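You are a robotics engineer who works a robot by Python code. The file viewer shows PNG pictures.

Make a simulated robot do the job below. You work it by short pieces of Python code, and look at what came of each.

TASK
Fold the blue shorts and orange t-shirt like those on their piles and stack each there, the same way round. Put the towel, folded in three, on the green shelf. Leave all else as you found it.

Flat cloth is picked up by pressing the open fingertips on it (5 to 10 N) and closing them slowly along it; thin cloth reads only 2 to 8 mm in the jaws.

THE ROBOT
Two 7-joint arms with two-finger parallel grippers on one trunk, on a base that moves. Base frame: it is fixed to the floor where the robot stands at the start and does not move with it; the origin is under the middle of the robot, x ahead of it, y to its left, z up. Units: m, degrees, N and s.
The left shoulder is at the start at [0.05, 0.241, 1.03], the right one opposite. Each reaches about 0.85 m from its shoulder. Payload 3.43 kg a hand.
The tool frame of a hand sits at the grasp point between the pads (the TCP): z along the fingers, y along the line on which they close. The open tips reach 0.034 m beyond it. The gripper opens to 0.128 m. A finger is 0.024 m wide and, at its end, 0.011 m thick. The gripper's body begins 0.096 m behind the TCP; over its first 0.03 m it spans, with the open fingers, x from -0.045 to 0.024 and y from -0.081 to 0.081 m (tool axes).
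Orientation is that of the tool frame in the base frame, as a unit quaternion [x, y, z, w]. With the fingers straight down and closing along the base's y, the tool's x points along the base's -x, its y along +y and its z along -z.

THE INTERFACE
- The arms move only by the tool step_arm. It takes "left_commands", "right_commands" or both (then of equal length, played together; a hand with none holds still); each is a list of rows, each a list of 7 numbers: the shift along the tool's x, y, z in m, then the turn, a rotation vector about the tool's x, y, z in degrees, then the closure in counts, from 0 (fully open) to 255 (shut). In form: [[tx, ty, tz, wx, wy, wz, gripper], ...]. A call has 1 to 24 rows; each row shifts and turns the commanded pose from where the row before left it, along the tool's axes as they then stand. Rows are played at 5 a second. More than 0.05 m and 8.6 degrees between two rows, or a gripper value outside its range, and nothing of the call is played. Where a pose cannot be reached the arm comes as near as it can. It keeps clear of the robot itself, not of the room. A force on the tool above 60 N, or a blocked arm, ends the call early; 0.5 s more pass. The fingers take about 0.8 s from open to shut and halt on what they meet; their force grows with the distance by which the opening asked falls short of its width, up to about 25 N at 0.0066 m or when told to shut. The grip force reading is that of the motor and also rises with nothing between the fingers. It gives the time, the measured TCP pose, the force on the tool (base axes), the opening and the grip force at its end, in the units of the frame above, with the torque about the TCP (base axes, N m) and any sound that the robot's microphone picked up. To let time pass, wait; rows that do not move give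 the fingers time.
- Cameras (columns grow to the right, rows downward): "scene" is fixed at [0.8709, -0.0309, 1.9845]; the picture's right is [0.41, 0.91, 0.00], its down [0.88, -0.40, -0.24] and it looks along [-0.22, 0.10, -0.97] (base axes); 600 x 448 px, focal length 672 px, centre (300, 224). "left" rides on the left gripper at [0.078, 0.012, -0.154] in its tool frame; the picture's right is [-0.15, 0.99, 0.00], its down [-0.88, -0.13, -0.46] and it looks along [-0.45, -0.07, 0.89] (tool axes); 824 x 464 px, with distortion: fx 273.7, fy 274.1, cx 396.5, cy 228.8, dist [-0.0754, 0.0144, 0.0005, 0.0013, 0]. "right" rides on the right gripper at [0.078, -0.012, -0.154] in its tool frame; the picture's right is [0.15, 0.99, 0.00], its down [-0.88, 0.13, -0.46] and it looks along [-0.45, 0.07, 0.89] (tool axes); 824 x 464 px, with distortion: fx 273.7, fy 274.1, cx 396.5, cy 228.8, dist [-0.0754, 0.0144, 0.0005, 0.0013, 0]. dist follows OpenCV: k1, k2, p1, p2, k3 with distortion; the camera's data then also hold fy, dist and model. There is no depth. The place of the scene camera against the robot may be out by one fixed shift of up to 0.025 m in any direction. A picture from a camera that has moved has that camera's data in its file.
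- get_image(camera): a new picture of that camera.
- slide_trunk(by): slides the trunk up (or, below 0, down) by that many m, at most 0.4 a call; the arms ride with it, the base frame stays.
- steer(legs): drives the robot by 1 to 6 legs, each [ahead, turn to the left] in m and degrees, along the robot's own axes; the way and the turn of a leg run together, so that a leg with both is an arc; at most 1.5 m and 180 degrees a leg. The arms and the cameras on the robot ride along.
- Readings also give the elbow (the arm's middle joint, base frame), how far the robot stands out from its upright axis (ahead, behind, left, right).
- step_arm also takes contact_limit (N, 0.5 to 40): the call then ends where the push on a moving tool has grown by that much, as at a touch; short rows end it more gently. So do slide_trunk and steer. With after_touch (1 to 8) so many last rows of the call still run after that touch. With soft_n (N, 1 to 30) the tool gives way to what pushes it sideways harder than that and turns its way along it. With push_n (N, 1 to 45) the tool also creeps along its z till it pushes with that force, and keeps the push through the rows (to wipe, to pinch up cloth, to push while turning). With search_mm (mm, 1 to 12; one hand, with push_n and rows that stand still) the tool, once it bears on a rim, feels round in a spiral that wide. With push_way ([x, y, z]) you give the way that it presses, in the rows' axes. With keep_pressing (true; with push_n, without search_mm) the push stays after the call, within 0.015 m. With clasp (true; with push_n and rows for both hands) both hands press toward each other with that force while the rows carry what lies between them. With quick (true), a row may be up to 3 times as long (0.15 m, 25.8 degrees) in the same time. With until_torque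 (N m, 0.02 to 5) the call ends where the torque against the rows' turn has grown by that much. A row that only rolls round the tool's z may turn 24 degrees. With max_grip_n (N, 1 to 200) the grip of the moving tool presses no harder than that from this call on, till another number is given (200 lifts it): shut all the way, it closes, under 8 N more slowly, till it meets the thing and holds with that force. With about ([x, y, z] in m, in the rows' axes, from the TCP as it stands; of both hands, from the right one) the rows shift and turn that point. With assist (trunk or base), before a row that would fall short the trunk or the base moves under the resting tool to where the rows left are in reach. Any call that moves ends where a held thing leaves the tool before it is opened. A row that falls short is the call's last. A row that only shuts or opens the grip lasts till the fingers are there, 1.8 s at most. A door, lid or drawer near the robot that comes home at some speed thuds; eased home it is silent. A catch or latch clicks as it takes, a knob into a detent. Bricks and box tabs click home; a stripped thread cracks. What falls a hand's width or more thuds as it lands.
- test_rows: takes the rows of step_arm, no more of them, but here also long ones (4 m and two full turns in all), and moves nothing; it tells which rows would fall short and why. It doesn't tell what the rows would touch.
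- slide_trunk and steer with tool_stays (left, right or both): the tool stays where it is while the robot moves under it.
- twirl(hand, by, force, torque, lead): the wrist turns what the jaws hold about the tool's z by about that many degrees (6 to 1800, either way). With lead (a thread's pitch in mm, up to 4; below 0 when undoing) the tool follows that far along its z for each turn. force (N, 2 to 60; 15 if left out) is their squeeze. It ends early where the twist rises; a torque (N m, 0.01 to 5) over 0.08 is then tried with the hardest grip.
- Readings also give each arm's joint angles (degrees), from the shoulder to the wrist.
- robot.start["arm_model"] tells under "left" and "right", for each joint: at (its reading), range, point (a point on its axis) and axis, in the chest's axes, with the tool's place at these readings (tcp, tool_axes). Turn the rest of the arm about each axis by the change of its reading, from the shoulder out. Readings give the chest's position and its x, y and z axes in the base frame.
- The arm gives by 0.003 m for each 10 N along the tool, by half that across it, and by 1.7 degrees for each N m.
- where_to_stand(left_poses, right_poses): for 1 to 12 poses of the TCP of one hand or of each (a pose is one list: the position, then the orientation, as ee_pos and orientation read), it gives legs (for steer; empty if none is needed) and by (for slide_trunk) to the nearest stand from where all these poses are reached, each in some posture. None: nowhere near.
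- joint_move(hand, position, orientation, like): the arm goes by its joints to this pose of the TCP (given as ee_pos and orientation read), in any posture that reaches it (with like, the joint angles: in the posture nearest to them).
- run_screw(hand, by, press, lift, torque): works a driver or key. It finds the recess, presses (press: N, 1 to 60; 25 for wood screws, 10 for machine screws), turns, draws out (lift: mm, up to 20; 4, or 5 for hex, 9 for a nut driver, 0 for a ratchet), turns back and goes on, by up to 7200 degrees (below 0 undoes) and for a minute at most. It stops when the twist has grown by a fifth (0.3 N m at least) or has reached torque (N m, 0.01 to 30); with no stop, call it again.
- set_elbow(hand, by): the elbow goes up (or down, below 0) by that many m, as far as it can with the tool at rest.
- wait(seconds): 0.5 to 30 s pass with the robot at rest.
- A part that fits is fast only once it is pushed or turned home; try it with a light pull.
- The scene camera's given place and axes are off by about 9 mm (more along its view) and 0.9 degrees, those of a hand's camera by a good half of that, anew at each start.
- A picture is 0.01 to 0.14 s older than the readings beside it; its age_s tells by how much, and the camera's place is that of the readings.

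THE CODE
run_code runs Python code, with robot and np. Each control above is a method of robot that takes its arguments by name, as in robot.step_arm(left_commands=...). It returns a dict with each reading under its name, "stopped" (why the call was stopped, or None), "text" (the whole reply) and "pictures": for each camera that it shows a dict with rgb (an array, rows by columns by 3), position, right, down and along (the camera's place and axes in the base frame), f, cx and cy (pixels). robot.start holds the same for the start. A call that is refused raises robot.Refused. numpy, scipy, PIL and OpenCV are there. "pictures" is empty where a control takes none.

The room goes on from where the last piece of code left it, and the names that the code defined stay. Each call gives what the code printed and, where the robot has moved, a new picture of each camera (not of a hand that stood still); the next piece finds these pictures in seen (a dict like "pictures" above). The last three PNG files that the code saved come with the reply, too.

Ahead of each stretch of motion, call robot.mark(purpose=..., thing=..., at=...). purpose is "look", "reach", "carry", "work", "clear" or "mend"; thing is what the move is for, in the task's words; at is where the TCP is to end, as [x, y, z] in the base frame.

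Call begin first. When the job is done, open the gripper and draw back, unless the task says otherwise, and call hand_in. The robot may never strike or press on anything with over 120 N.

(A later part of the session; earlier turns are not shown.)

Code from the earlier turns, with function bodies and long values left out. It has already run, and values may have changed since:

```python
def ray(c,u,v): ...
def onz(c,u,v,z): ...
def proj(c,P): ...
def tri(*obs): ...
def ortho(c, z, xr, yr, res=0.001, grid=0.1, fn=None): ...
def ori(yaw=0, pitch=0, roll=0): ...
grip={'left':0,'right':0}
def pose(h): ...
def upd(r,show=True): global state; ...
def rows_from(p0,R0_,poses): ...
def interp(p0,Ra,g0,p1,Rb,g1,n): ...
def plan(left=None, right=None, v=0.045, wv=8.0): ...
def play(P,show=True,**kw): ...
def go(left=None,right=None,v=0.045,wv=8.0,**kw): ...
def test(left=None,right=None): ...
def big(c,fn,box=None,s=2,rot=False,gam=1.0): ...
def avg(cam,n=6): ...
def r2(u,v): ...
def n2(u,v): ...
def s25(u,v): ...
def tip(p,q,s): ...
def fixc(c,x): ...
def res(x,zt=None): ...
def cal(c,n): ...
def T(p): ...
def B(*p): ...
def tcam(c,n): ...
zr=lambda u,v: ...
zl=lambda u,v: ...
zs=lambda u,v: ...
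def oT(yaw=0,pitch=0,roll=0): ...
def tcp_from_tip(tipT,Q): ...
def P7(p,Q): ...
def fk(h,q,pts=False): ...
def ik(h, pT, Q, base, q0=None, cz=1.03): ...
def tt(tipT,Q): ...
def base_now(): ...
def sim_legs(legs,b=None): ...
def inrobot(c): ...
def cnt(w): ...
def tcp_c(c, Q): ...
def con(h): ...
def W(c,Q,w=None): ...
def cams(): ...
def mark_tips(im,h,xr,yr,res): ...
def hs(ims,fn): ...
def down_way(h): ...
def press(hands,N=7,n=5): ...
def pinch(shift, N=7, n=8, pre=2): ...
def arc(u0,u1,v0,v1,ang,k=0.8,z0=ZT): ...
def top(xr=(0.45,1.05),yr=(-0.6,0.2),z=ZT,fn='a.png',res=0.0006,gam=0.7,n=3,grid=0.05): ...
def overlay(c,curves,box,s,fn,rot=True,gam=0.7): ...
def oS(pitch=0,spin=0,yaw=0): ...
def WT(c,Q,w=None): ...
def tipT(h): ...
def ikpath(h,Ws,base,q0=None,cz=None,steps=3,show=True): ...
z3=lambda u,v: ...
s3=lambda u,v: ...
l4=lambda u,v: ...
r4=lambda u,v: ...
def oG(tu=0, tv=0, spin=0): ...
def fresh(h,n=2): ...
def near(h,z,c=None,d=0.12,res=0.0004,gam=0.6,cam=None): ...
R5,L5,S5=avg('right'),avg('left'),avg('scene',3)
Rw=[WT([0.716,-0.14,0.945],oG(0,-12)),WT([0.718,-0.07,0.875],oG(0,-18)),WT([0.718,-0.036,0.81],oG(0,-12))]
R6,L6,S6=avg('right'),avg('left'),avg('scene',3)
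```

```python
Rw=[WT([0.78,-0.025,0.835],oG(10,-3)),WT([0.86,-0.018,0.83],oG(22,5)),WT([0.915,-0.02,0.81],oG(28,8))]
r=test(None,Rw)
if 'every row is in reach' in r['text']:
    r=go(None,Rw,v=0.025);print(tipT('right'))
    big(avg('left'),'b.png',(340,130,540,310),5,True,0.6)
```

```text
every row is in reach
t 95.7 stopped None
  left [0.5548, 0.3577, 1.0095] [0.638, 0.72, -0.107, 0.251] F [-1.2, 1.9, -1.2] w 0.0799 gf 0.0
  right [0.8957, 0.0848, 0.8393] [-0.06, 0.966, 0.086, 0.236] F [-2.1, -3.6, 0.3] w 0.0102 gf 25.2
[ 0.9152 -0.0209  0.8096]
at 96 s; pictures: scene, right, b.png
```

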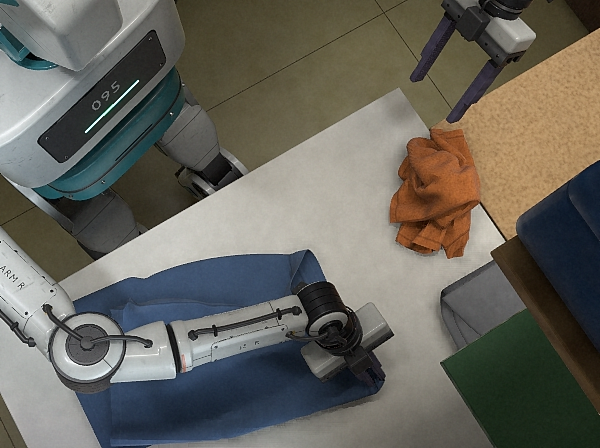

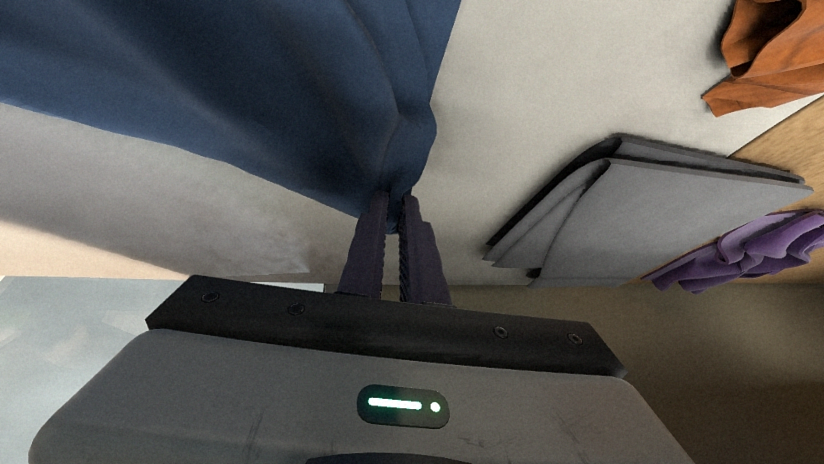

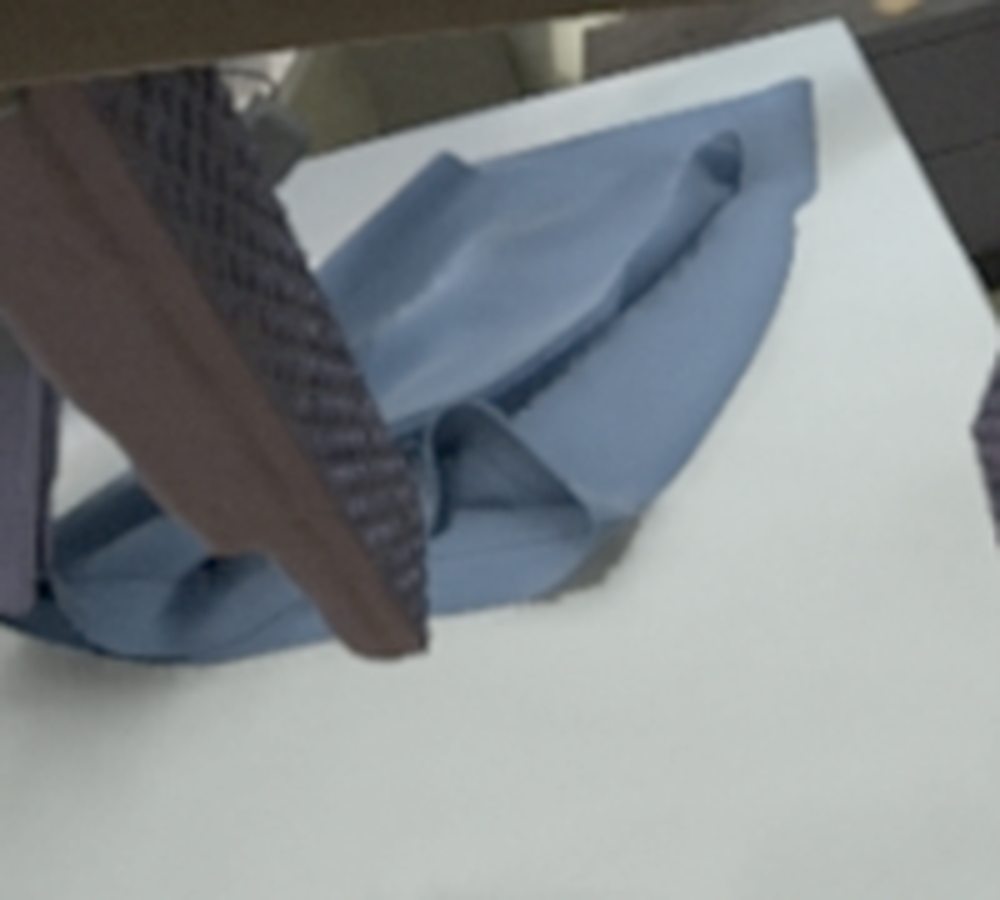

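```python
top(xr=(0.45,1.0),yr=(-0.55,0.12),res=0.0005);big(avg('right'),'b.png',(250,0,520,260),4,False,0.6)
```

```text
at 96 s; pictures: a.png, b.png
```

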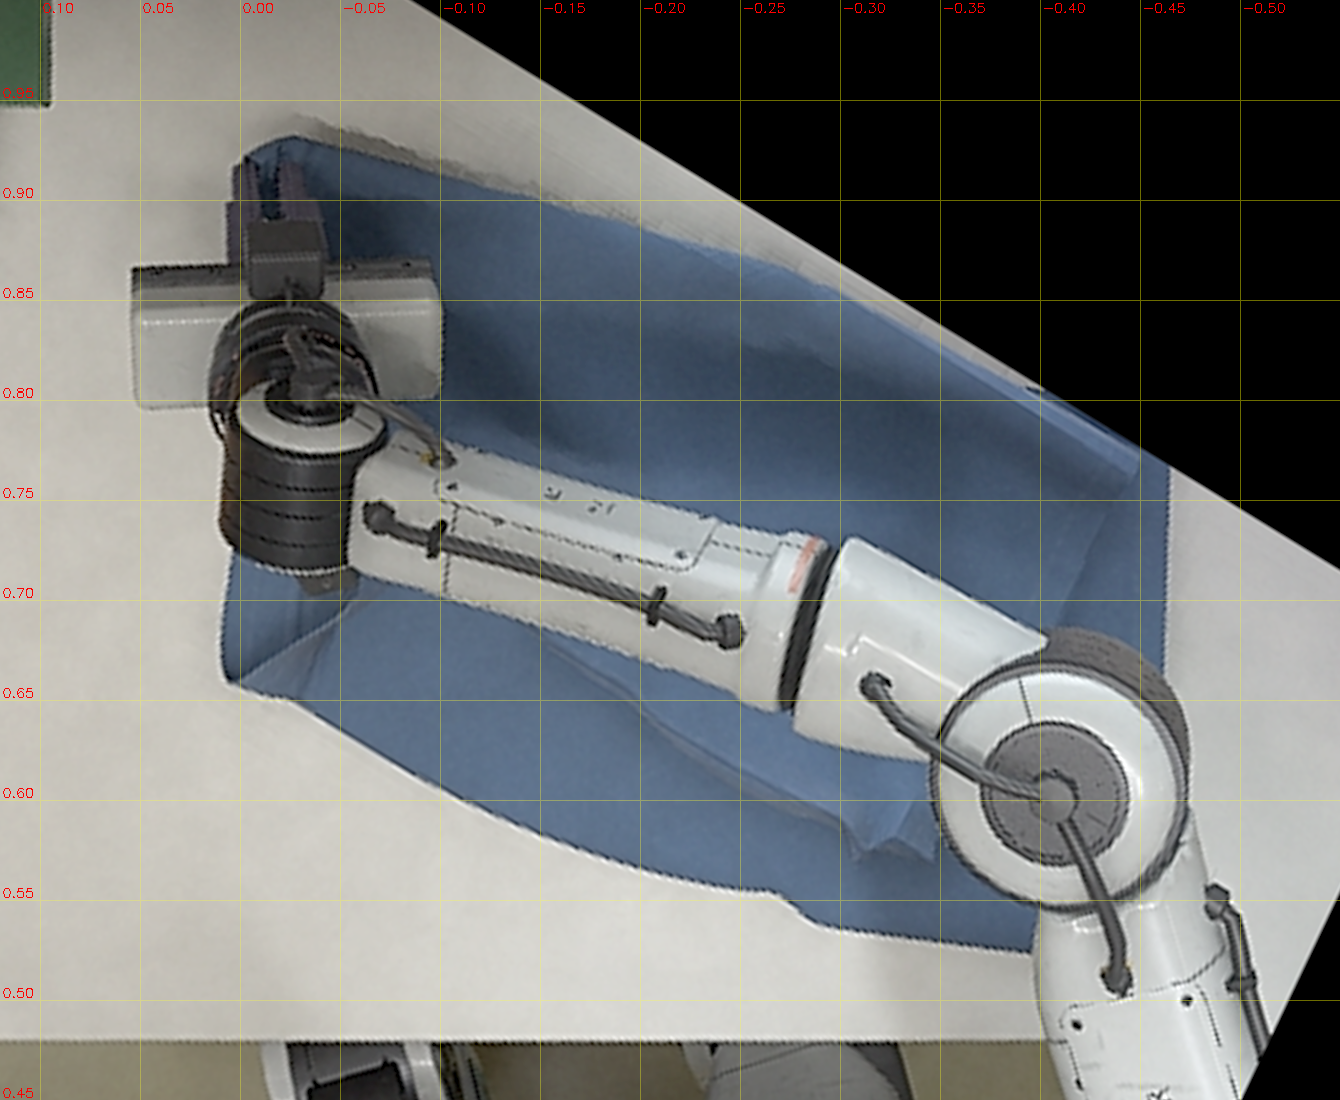

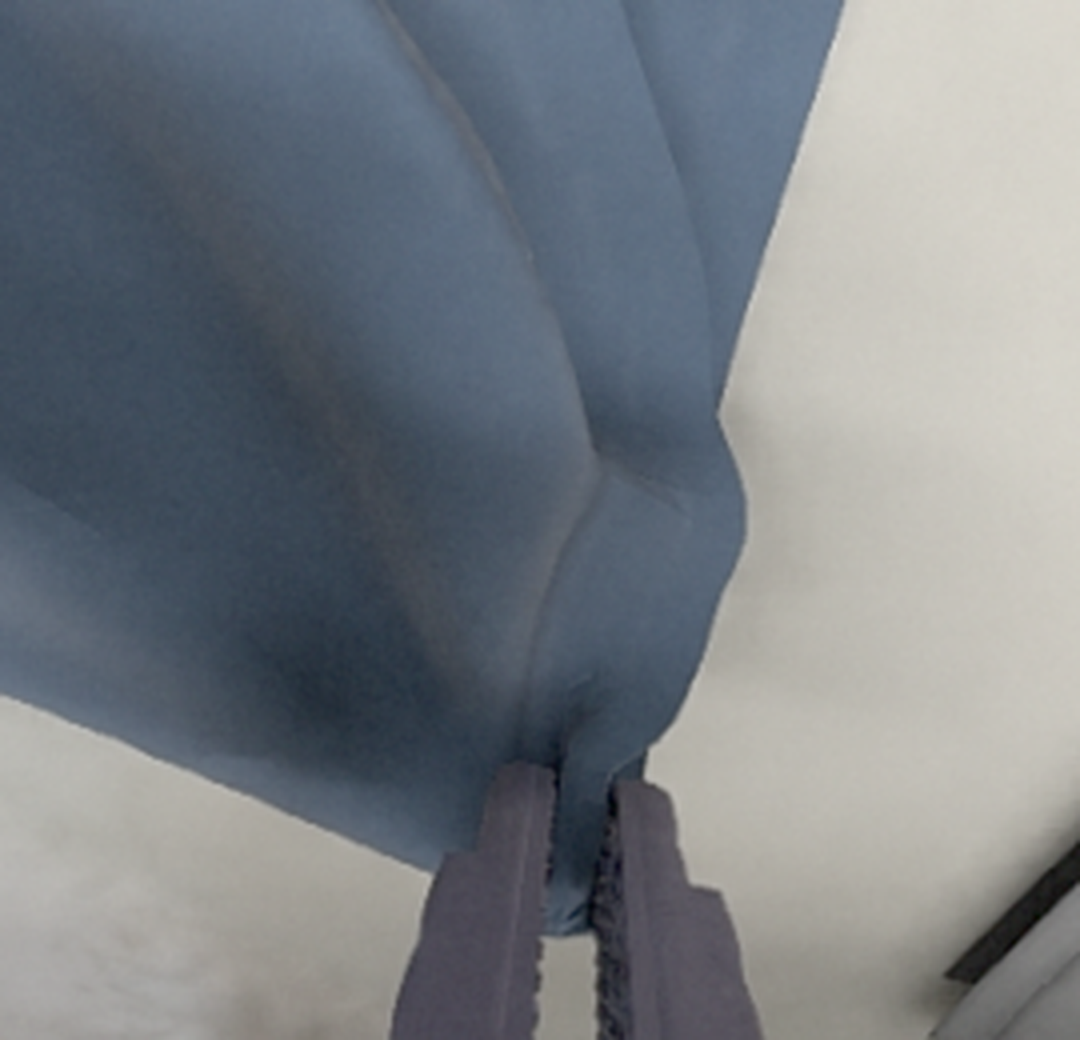

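```python
go(None,[WT([0.915,-0.02,0.785],oG(28,8))],v=0.02,show=False)
Rw=[WT([0.915,-0.02,0.788],oG(28,8),0.045),WT([0.90,-0.03,0.86],oG(24,8),0.05),WT([0.72,-0.25,0.90],oG(5,0),0.05),WT([0.60,-0.33,0.86],oG(-12,0),0.05)]
p=tipT('left');QL=pose('left')[1]
Lw=[WT(p,QL),WT(p,QL),WT([0.72,0.14,0.95],oG(15,-15,-45),0.05),WT([0.83,0.0,0.87],oG(25,0,0),0.04)]
r=test(Lw,Rw)
if 'every row is in reach' in r['text']:
    r=go(Lw,Rw,v=[0.002,0.03,0.045,0.045]);print(tipT('left'),tipT('right'))
    top(xr=(0.45,1.0),yr=(-0.55,0.12),res=0.0005);
```

```text
every row is in reach
t 100.8 stopped None
  left [0.8102, 0.1, 0.9001] [-0.063, 0.974, 0.012, 0.217] F [0.5, -0.9, -0.5] w 0.0398 gf 0.0
  right [0.6413, -0.2512, 0.8939] [-0.058, 0.993, -0.009, -0.103] F [-0.4, -1.3, -0.6] w 0.0486 gf 0.1
[ 8.308e-01 -1.000e-04  8.693e-01] [ 0.5987 -0.3281  0.8606]
at 101 s; pictures: scene, right, left, a.png
```

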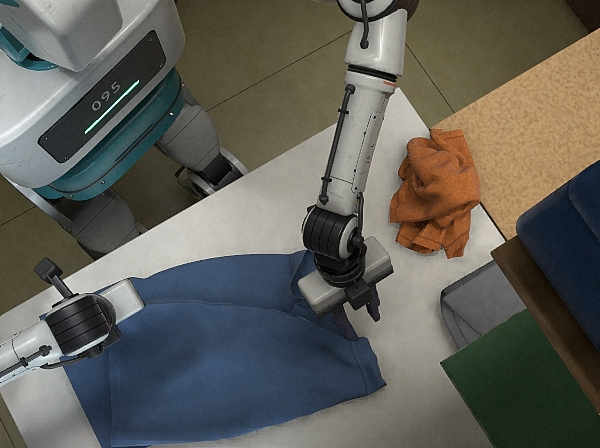

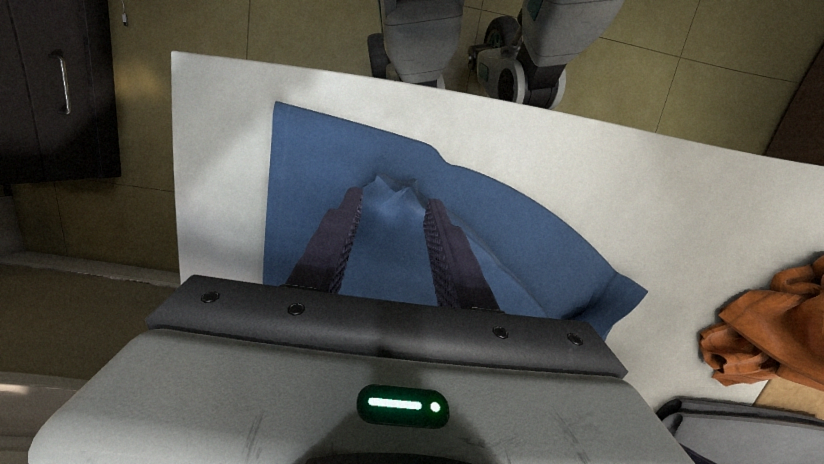

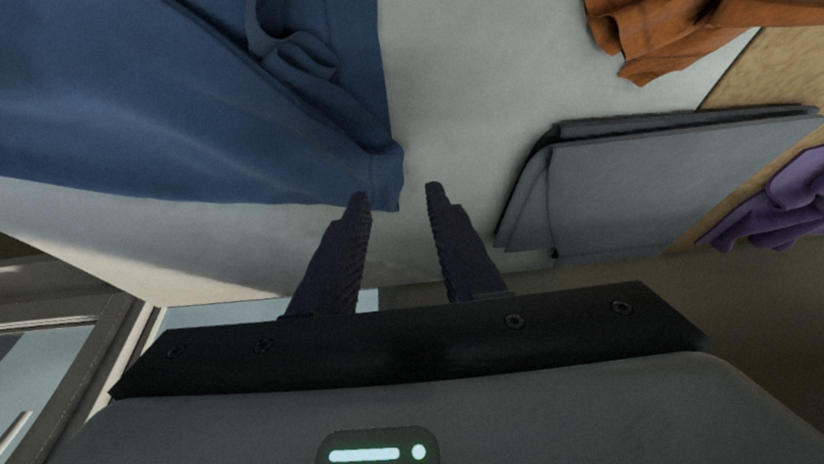

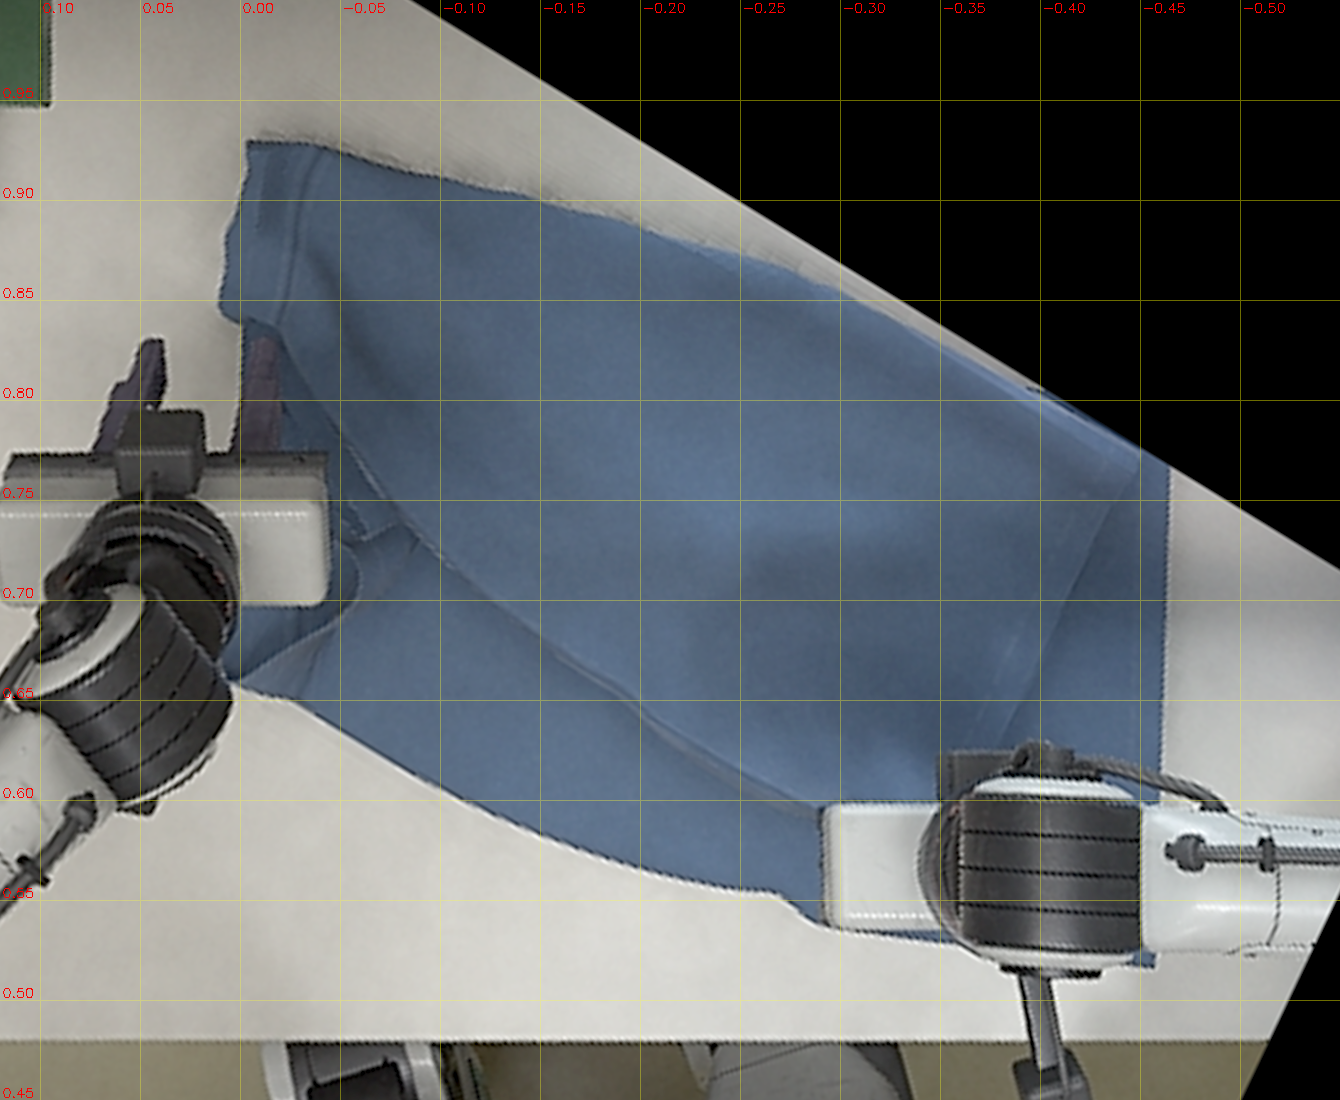

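```python
R7,L7,S7=avg('right'),avg('left'),avg('scene',3);R7t,L7t,S7t=tcam(R7,'right'),tcam(L7,'left'),tcam(S7,'scene')
big(L7,'a.png',(180,0,460,230),5,True,0.5);big(R7,'b.png',(330,140,470,260),8,True,0.7)
hs([near('left',0.775,c=[0.81,-0.03],cam=L7t,d=0.13),near('right',0.785,cam=R7t,d=0.13)],'c.png')
```

```text
at 101 s; pictures: a.png, b.png, c.png
```

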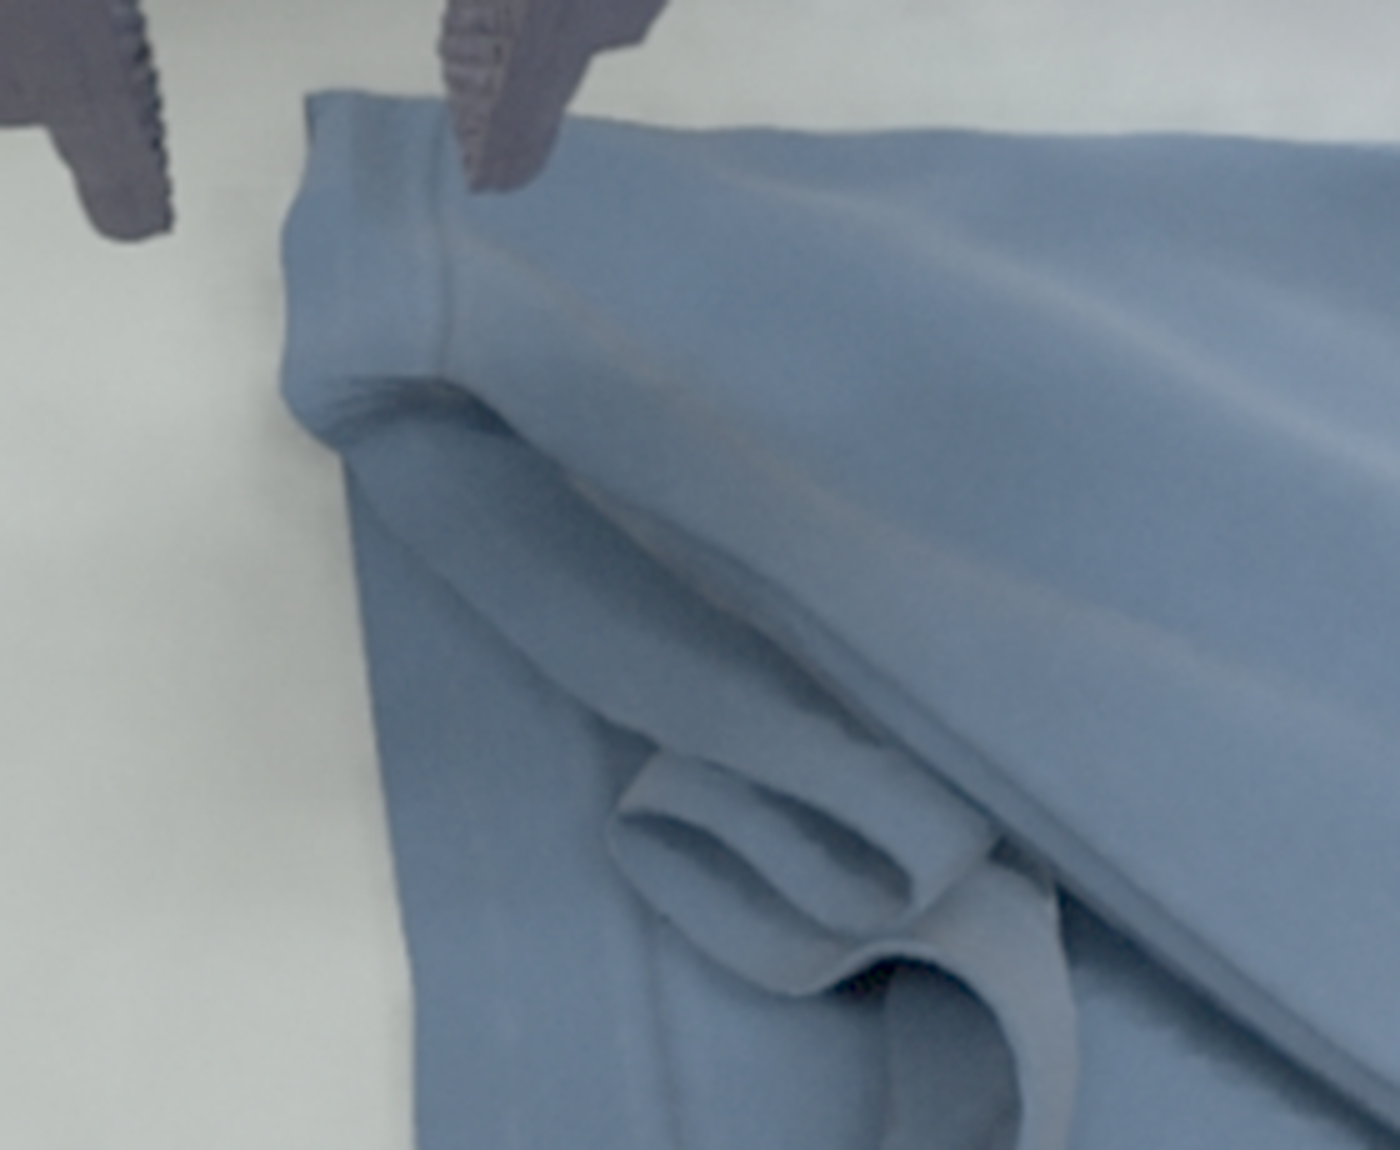

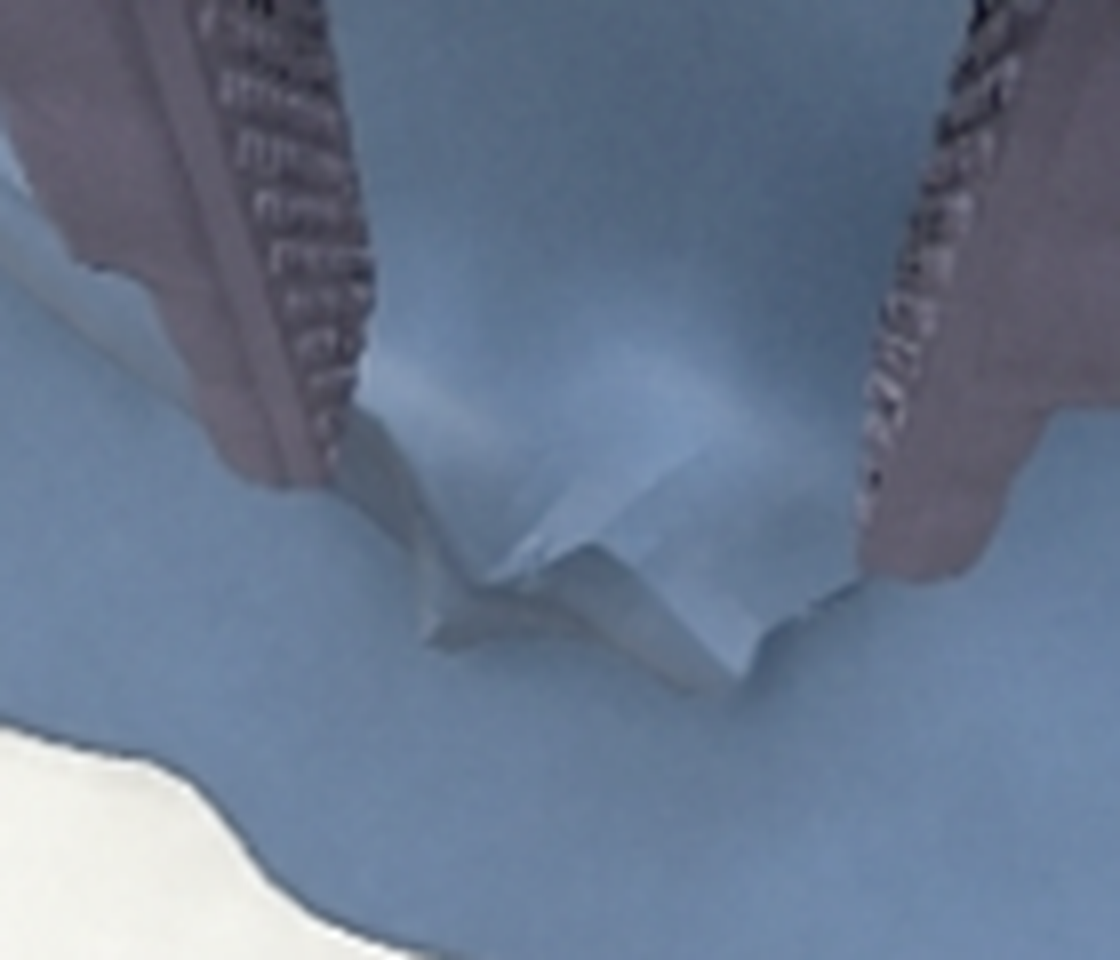

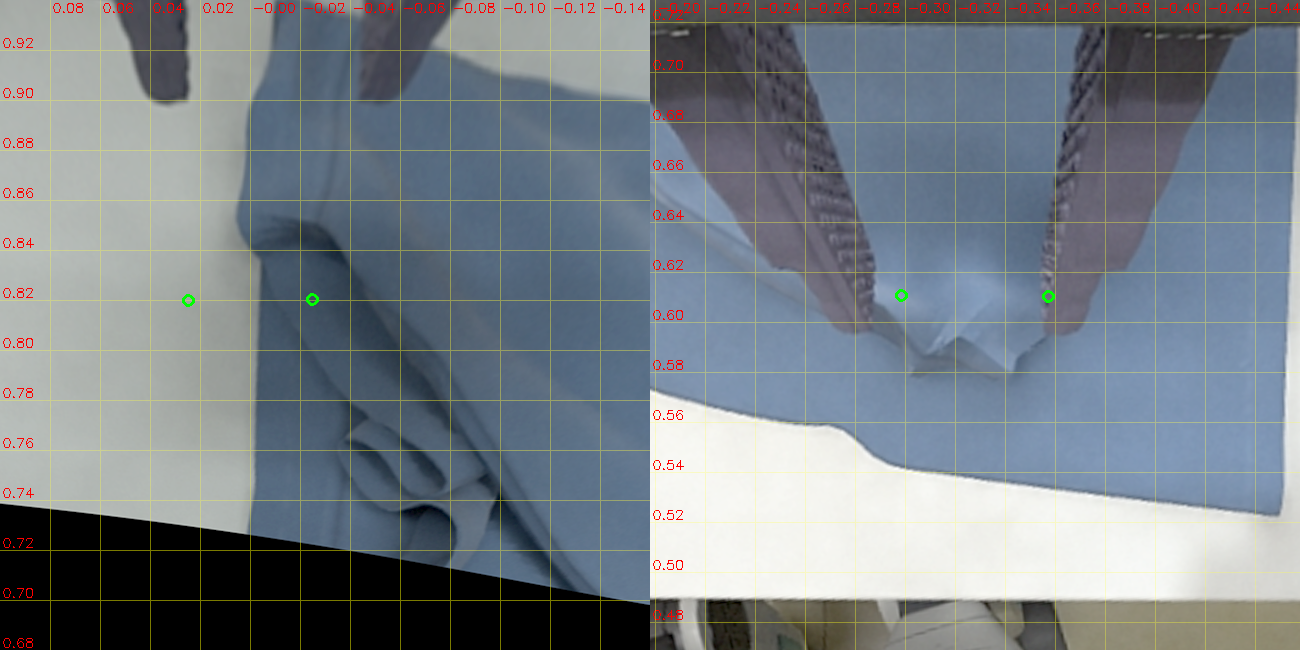

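```python
ZT=0.762
bA=base_now();v0=-0.23;bB=(0.14,-0.23,5);bC=(0.2,-0.3,25)
q=ikpath('left',[WT([0.855,-0.01,0.77],oG(12,0,0)),WT([0.86,0.0,0.95],oG(25,0,-20)),WT([0.80,v0+0.18,1.25],oG(70,0,-90))],bA)
q=ikpath('left',[WT([0.97,v0+0.18,1.23],oG(85,0,-90)),WT([0.72,v0+0.18,0.95],oG(50,0,-90)),WT([0.47,v0+0.18,0.775],oG(10,0,-90))],bB,q)
q=ikpath('left',[WT([0.47,v0+0.18,0.775],oG(0,0,-90)),WT([0.47,v0,0.93],oG(0,0,-180)),WT([0.47,v0-0.18,0.78],oG(0,0,-270))],bC,q)
q=ikpath('right',[WT([0.70,-0.2,0.88],oG(20,0,0)),WT([0.672,-0.01,0.765],oG(28,0,0)),WT([0.66,-0.1,0.95],oG(25,0,20)),WT([0.80,v0-0.18,1.25],oG(70,0,90))],bA)
q=ikpath('right',[WT([0.97,v0-0.18,1.23],oG(85,0,90)),WT([0.72,v0-0.18,0.95],oG(50,0,90)),WT([0.47,v0-0.18,0.775],oG(10,0,90))],bB,q)
```

```text
left [ 0.848 -0.01   0.803] [  93.    2. -118.   56.  101.  -59.   36.] 0.0 0.0 [0.55 0.13 1.14] [ 0.8  -0.01  1.03]
left [0.846 0.    0.981] [ 113.   14. -113.   78.   97.  -61.   27.] 0.0 0.0 [0.51 0.18 1.24] [0.75 0.   1.19]
left [ 0.768 -0.05   1.262] [ 147.   25. -109.  112.   69.  -57.   -3.] 0.0 0.0 [0.38 0.2  1.37] [ 0.55 -0.05  1.34]
left [ 0.936 -0.05   1.233] [ 117.   14. -119.   59.   37.  -32.   -2.] 0.0 0.0 [0.44 0.1  1.26] [ 0.7  -0.05  1.25]
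left [ 0.694 -0.05   0.972] [ 121.   33. -127.  118.   47.  -56.    9.] 0.0 0.0 [0.39 0.19 1.26] [ 0.51 -0.05  1.12]
left [ 0.464 -0.05   0.808] [ 112.   33. -134.  134.   69.  -56.    8.] 0.0 0.0 [0.41 0.19 1.22] [ 0.42 -0.05  1.04]
left [ 0.47  -0.05   0.809] [ 107.   27. -126.  120.   90.  -58.  -26.] 0.0 0.0 [0.34 0.17 1.2 ] [ 0.47 -0.05  1.05]
left [ 0.47  -0.23   0.964] [ 114.    3.  -95.  112.  111.  -78. -100.] 0.0 0.0 [0.4  0.06 1.25] [ 0.47 -0.23  1.2 ]
left [ 0.47  -0.41   0.814] [  79.  -20. -100.  100.   75.  -81. -169.] 39.5 7.6 [ 0.45 -0.06  1.07] [ 0.44 -0.35  1.05]
right [ 0.688 -0.2    0.912] [ 103.   32. -102.  127.   77.  -86.  113.] 0.0 0.0 [ 0.69 -0.48  1.19] [ 0.61 -0.2   1.13]
right [ 0.656 -0.01   0.795] [  87.   -9. -111.   91.   62.  -84.  124.] 0.0 0.0 [ 0.66 -0.27  1.11] [ 0.55 -0.01  1.  ]
right [ 0.646 -0.1    0.981] [107.  10. -92. 115.  84. -97. 101.] 0.0 0.0 [ 0.68 -0.37  1.22] [ 0.55 -0.1   1.19]
right [ 0.768 -0.41   1.262] [139.  74. -83. 137.  69. -99. -21.] 0.0 0.0 [ 0.54 -0.68  1.21] [ 0.55 -0.41  1.34]
right [ 0.936 -0.41   1.233] [107.  35. -95.  75.  27. -47. -16.] 0.0 0.0 [ 0.48 -0.61  1.21] [ 0.7  -0.41  1.25]
right [ 0.694 -0.41   0.972] [ 101.   56. -103.  127.   42.  -74.   -4.] 0.0 0.0 [ 0.42 -0.69  1.16] [ 0.51 -0.41  1.12]
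right [ 0.464 -0.41   0.808] [  86.   58. -109.  141.   61.  -78.    3.] 3.1 0.4 [ 0.41 -0.7   1.11] [ 0.43 -0.41  1.04]
at 101 s; pictures: none, as the robot has not moved
```

```python
Lw=[WT([0.86,-0.005,0.86],oG(15,0,0),0.046),WT([0.858,-0.012,0.80],oG(12,0,0),0.046)]
Rw=[WT([0.66,-0.14,0.87],oG(15,0,0),0.046),WT([0.676,-0.014,0.825],oG(27,0,0),0.046)]
r=test(Lw,Rw)
if 'every row is in reach' in r['text']:
    robot.mark(purpose="mend",thing="the waist corners of the blue shorts",at=list(map(float,Rw[-1][0])))
    r=go(Lw,Rw);print(tipT('left'),tipT('right'))
    hs([near('left',0.775,d=0.1,res=0.0003),near('right',0.768,d=0.1,res=0.0003)],'a.png')
```

```text
every row is in reach
t 102.9 stopped None
  left [0.8458, 0.0924, 0.8336] [-0.059, 0.993, 0.009, 0.104] F [-0.6, 0.3, -1.1] w 0.0469 gf 0.1
  right [0.657, 0.0673, 0.8566] [-0.061, 0.971, 0.015, 0.231] F [-1.0, -1.7, 2.1] w 0.0486 gf 0.1
[ 0.8578 -0.0118  0.8003] [ 0.6756 -0.0137  0.8262]
at 103 s; pictures: scene, right, left, a.png
```

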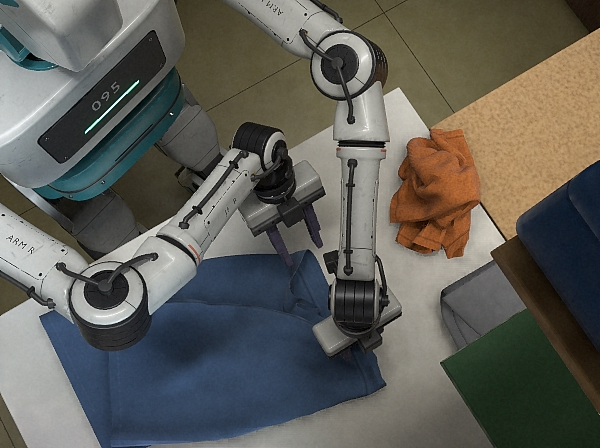

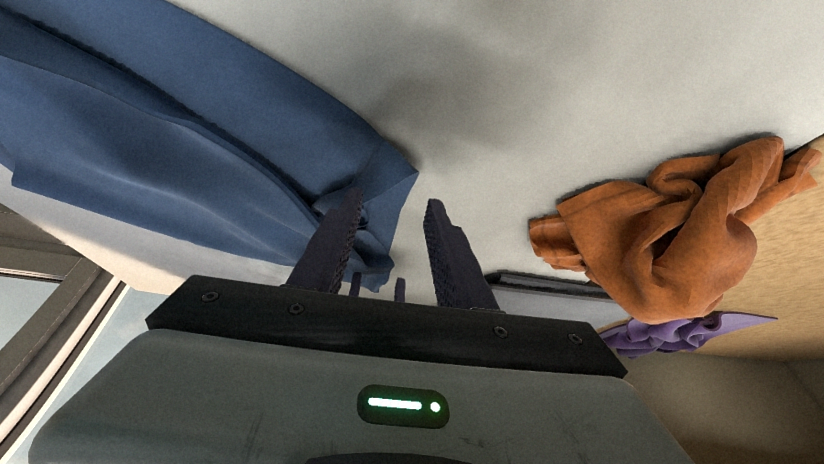

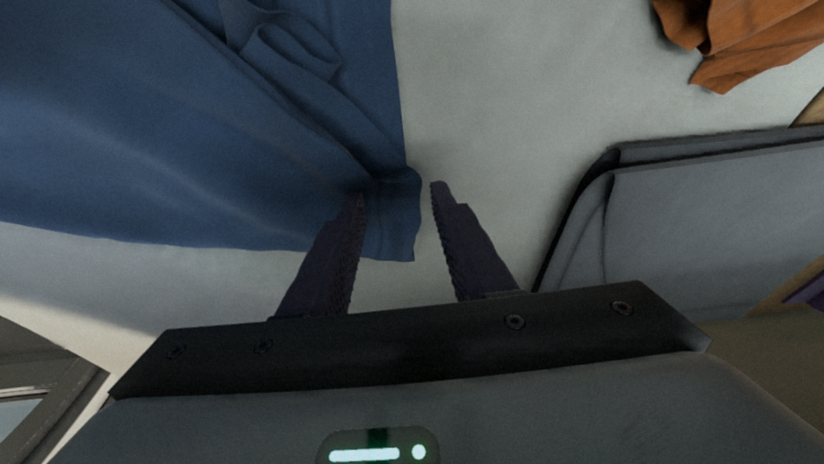

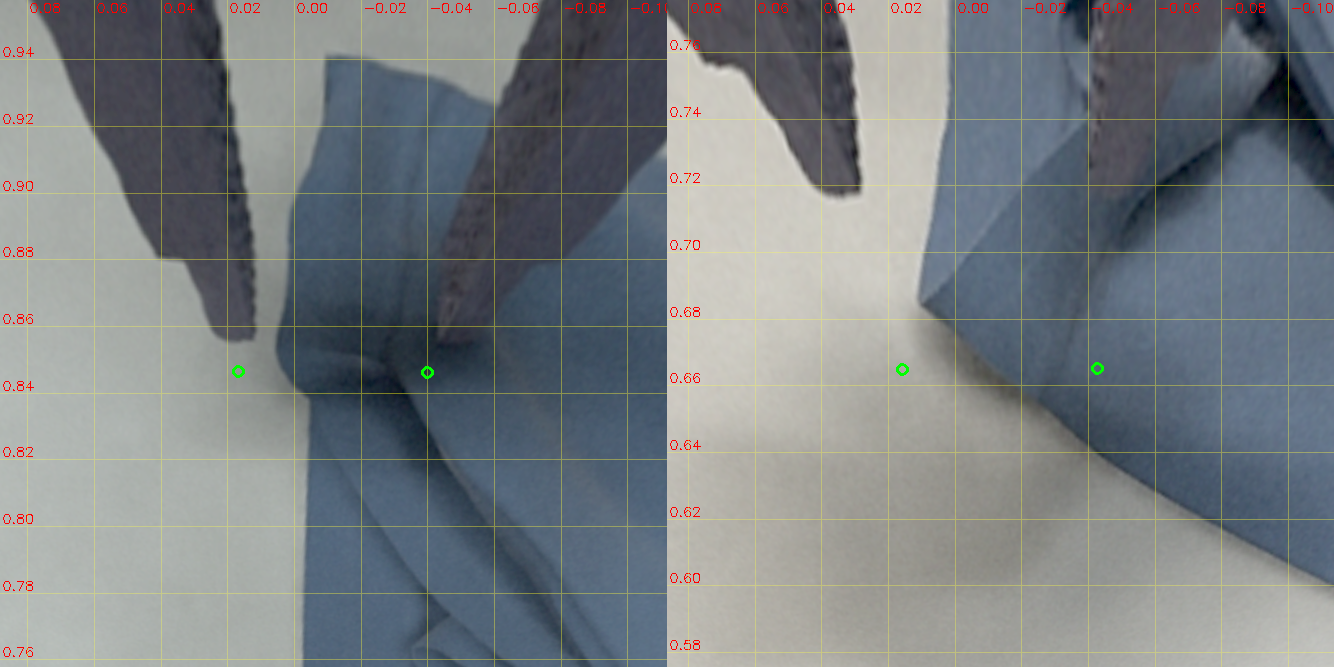

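```python
go([WT([0.858,-0.014,0.778],oG(12,0,0))],[WT([0.678,-0.017,0.776],oG(27,0,0))],v=0.02,show=False)
def press2(hands,N=7,n=4):
    # common way of pressing for both hands: mean of their own 'down'
    w=np.mean([down_way(h) for h in hands],0);w/=np.linalg.norm(w)
    r=robot.step_arm(**{h+'_commands':[[0,0,0,0,0,0,grip[h]]]*n for h in hands},push_n=N,push_way=list(map(float,w)));upd(r);print([tipT(h) for h in hands]);return r
def pinch(shift,N=7,n=8,pre=1,dz=0):
    cmd={}
    for h,s in shift.items():
        g0=grip[h];d=np.array(down_way(h))*dz/n
        cmd[h+'_commands']=[[0,0,0,0,0,0,g0]]*pre+[[float(d[0]),float(s/n+d[1]),float(d[2]),0,0,0,int(round(g0+(255-g0)*(i+1)/n))] for i in range(n)]+[[0,0,0,0,0,0,255]]*2
    w=np.mean([down_way(h) for h in shift],0);w/=np.linalg.norm(w)
    r=robot.step_arm(**cmd,push_n=N,push_way=list(map(float,w)))
    for h in shift: grip[h]=255
    upd(r);print([tipT(h) for h in shift]);return r
r=press2(['left','right'],N=6,n=4)
r=pinch({'left':-0.004,'right':-0.004},N=6)
```

```text
t 106.1 stopped None
  left [0.845, 0.09, 0.8007] [-0.064, 0.992, 0.005, 0.106] F [-0.7, 0.3, 2.1] w 0.0439 gf 0.4
  right [0.6605, 0.0643, 0.7995] [-0.061, 0.97, 0.016, 0.235] F [-1.4, 0.3, 0.6] w 0.0456 gf 0.1
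[array([ 0.8568, -0.0143,  0.7675]), array([ 0.679 , -0.017 ,  0.7693])]
t 113.8 stopped None
  left [0.8455, 0.0859, 0.8002] [-0.062, 0.992, 0.005, 0.106] F [-0.5, 0.0, 6.3] w 0.0071 gf 8.3
  right [0.6616, 0.0612, 0.7982] [-0.06, 0.97, 0.018, 0.234] F [-2.0, 1.4, 5.3] w 0.0061 gf 6.8
[array([ 0.8568, -0.0185,  0.767 ]), array([ 0.6796, -0.0201,  0.7679])]
at 114 s; pictures: scene, right, left
```

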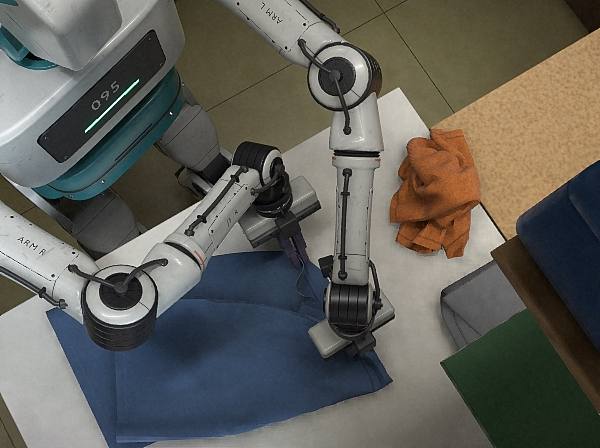

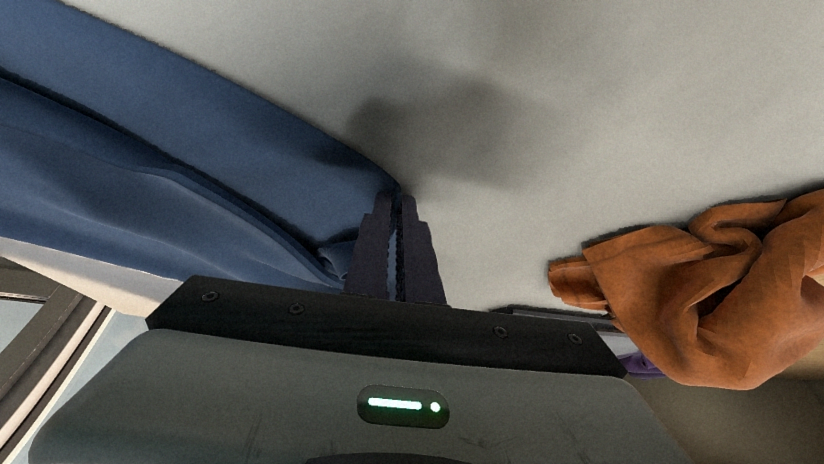

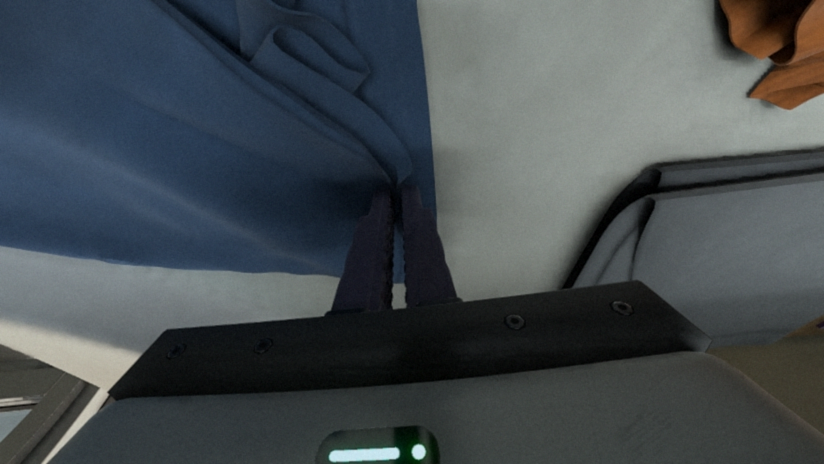

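```python
def pair(mid,d,th,z,pl,pr,sl,sr):
    e=np.array([np.cos(np.radians(th)),np.sin(np.radians(th))])*d
    return WT([*(np.array(mid)+e),z],oG(pl,0,sl)),WT([*(np.array(mid)-e),z],oG(pr,0,sr))
PW=[pair((0.77,-0.03),0.095,3,0.82,13,26,0,0),pair((0.76,-0.09),0.13,32,0.96,20,22,-30,30),pair((0.76,-0.17),0.165,67,1.11,38,32,-65,65),pair((0.79,-0.23),0.18,90,1.27,55,55,-90,90)]
Lw,Rw=[p[0] for p in PW],[p[1] for p in PW]
r=test(Lw,Rw)
if 'every row is in reach' in r['text']:
    r=go(Lw,Rw,v=0.035);print(tipT('left'),tipT('right'),r['left_joint angles'],r['right_joint angles'])
```

```text
every row is in reach
t 117.8 stopped stopped in row 18 (right hand): the held thing left the tool; the commanded pose is now the measured one
  left [0.7859, 0.0672, 1.1892] [0.513, 0.771, 0.252, 0.279] F [-0.7, -2.4, -3.2] w 0.0044 gf 25.8
  right [0.7475, -0.265, 1.1939] [-0.611, 0.711, -0.203, 0.282] F [-1.7, -2.2, -1.0] w 0.0 gf 19.8
[ 0.8119 -0.029   1.1648] [ 0.7315 -0.3554  1.1681] [134.4, 21.4, -102.1, 95.1, 93.3, -68.1, -14.2] [141.2, 58.9, -86.4, 128.6, 99.3, -108.3, 7.9]
at 118 s; pictures: scene, right, left
```

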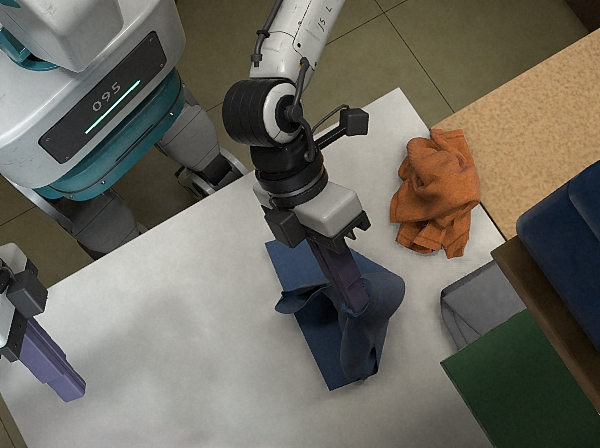

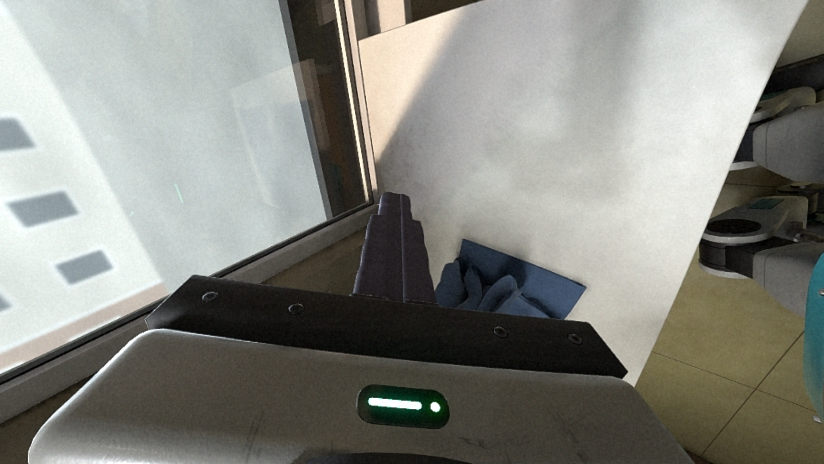

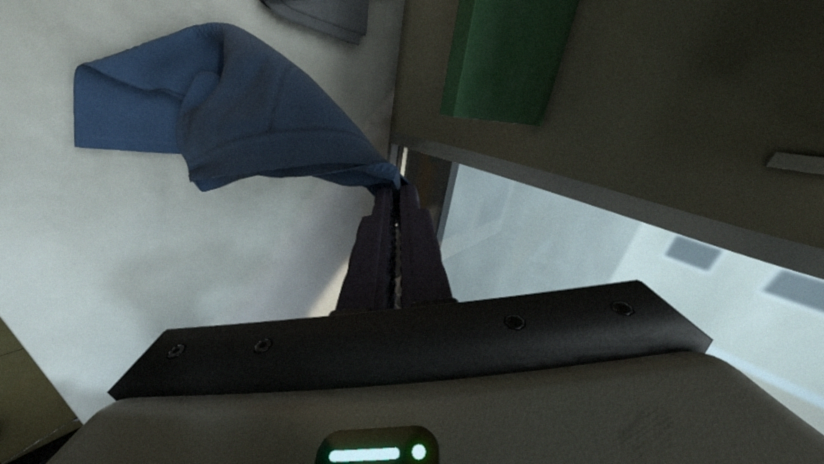

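```python
R8,L8,S8=avg('right'),avg('left'),avg('scene',4);R8t,L8t,S8t=tcam(R8,'right'),tcam(L8,'left'),tcam(S8,'scene')
big(S8,'a.png',(250,220,420,400),6.5,False,0.55);big(L8,'b.png',(60,0,430,220),4,False,0.5);big(R8,'c.png',(420,220,600,330),6,False,0.55)
```

```text
at 120 s; pictures: a.png, b.png, c.png
```

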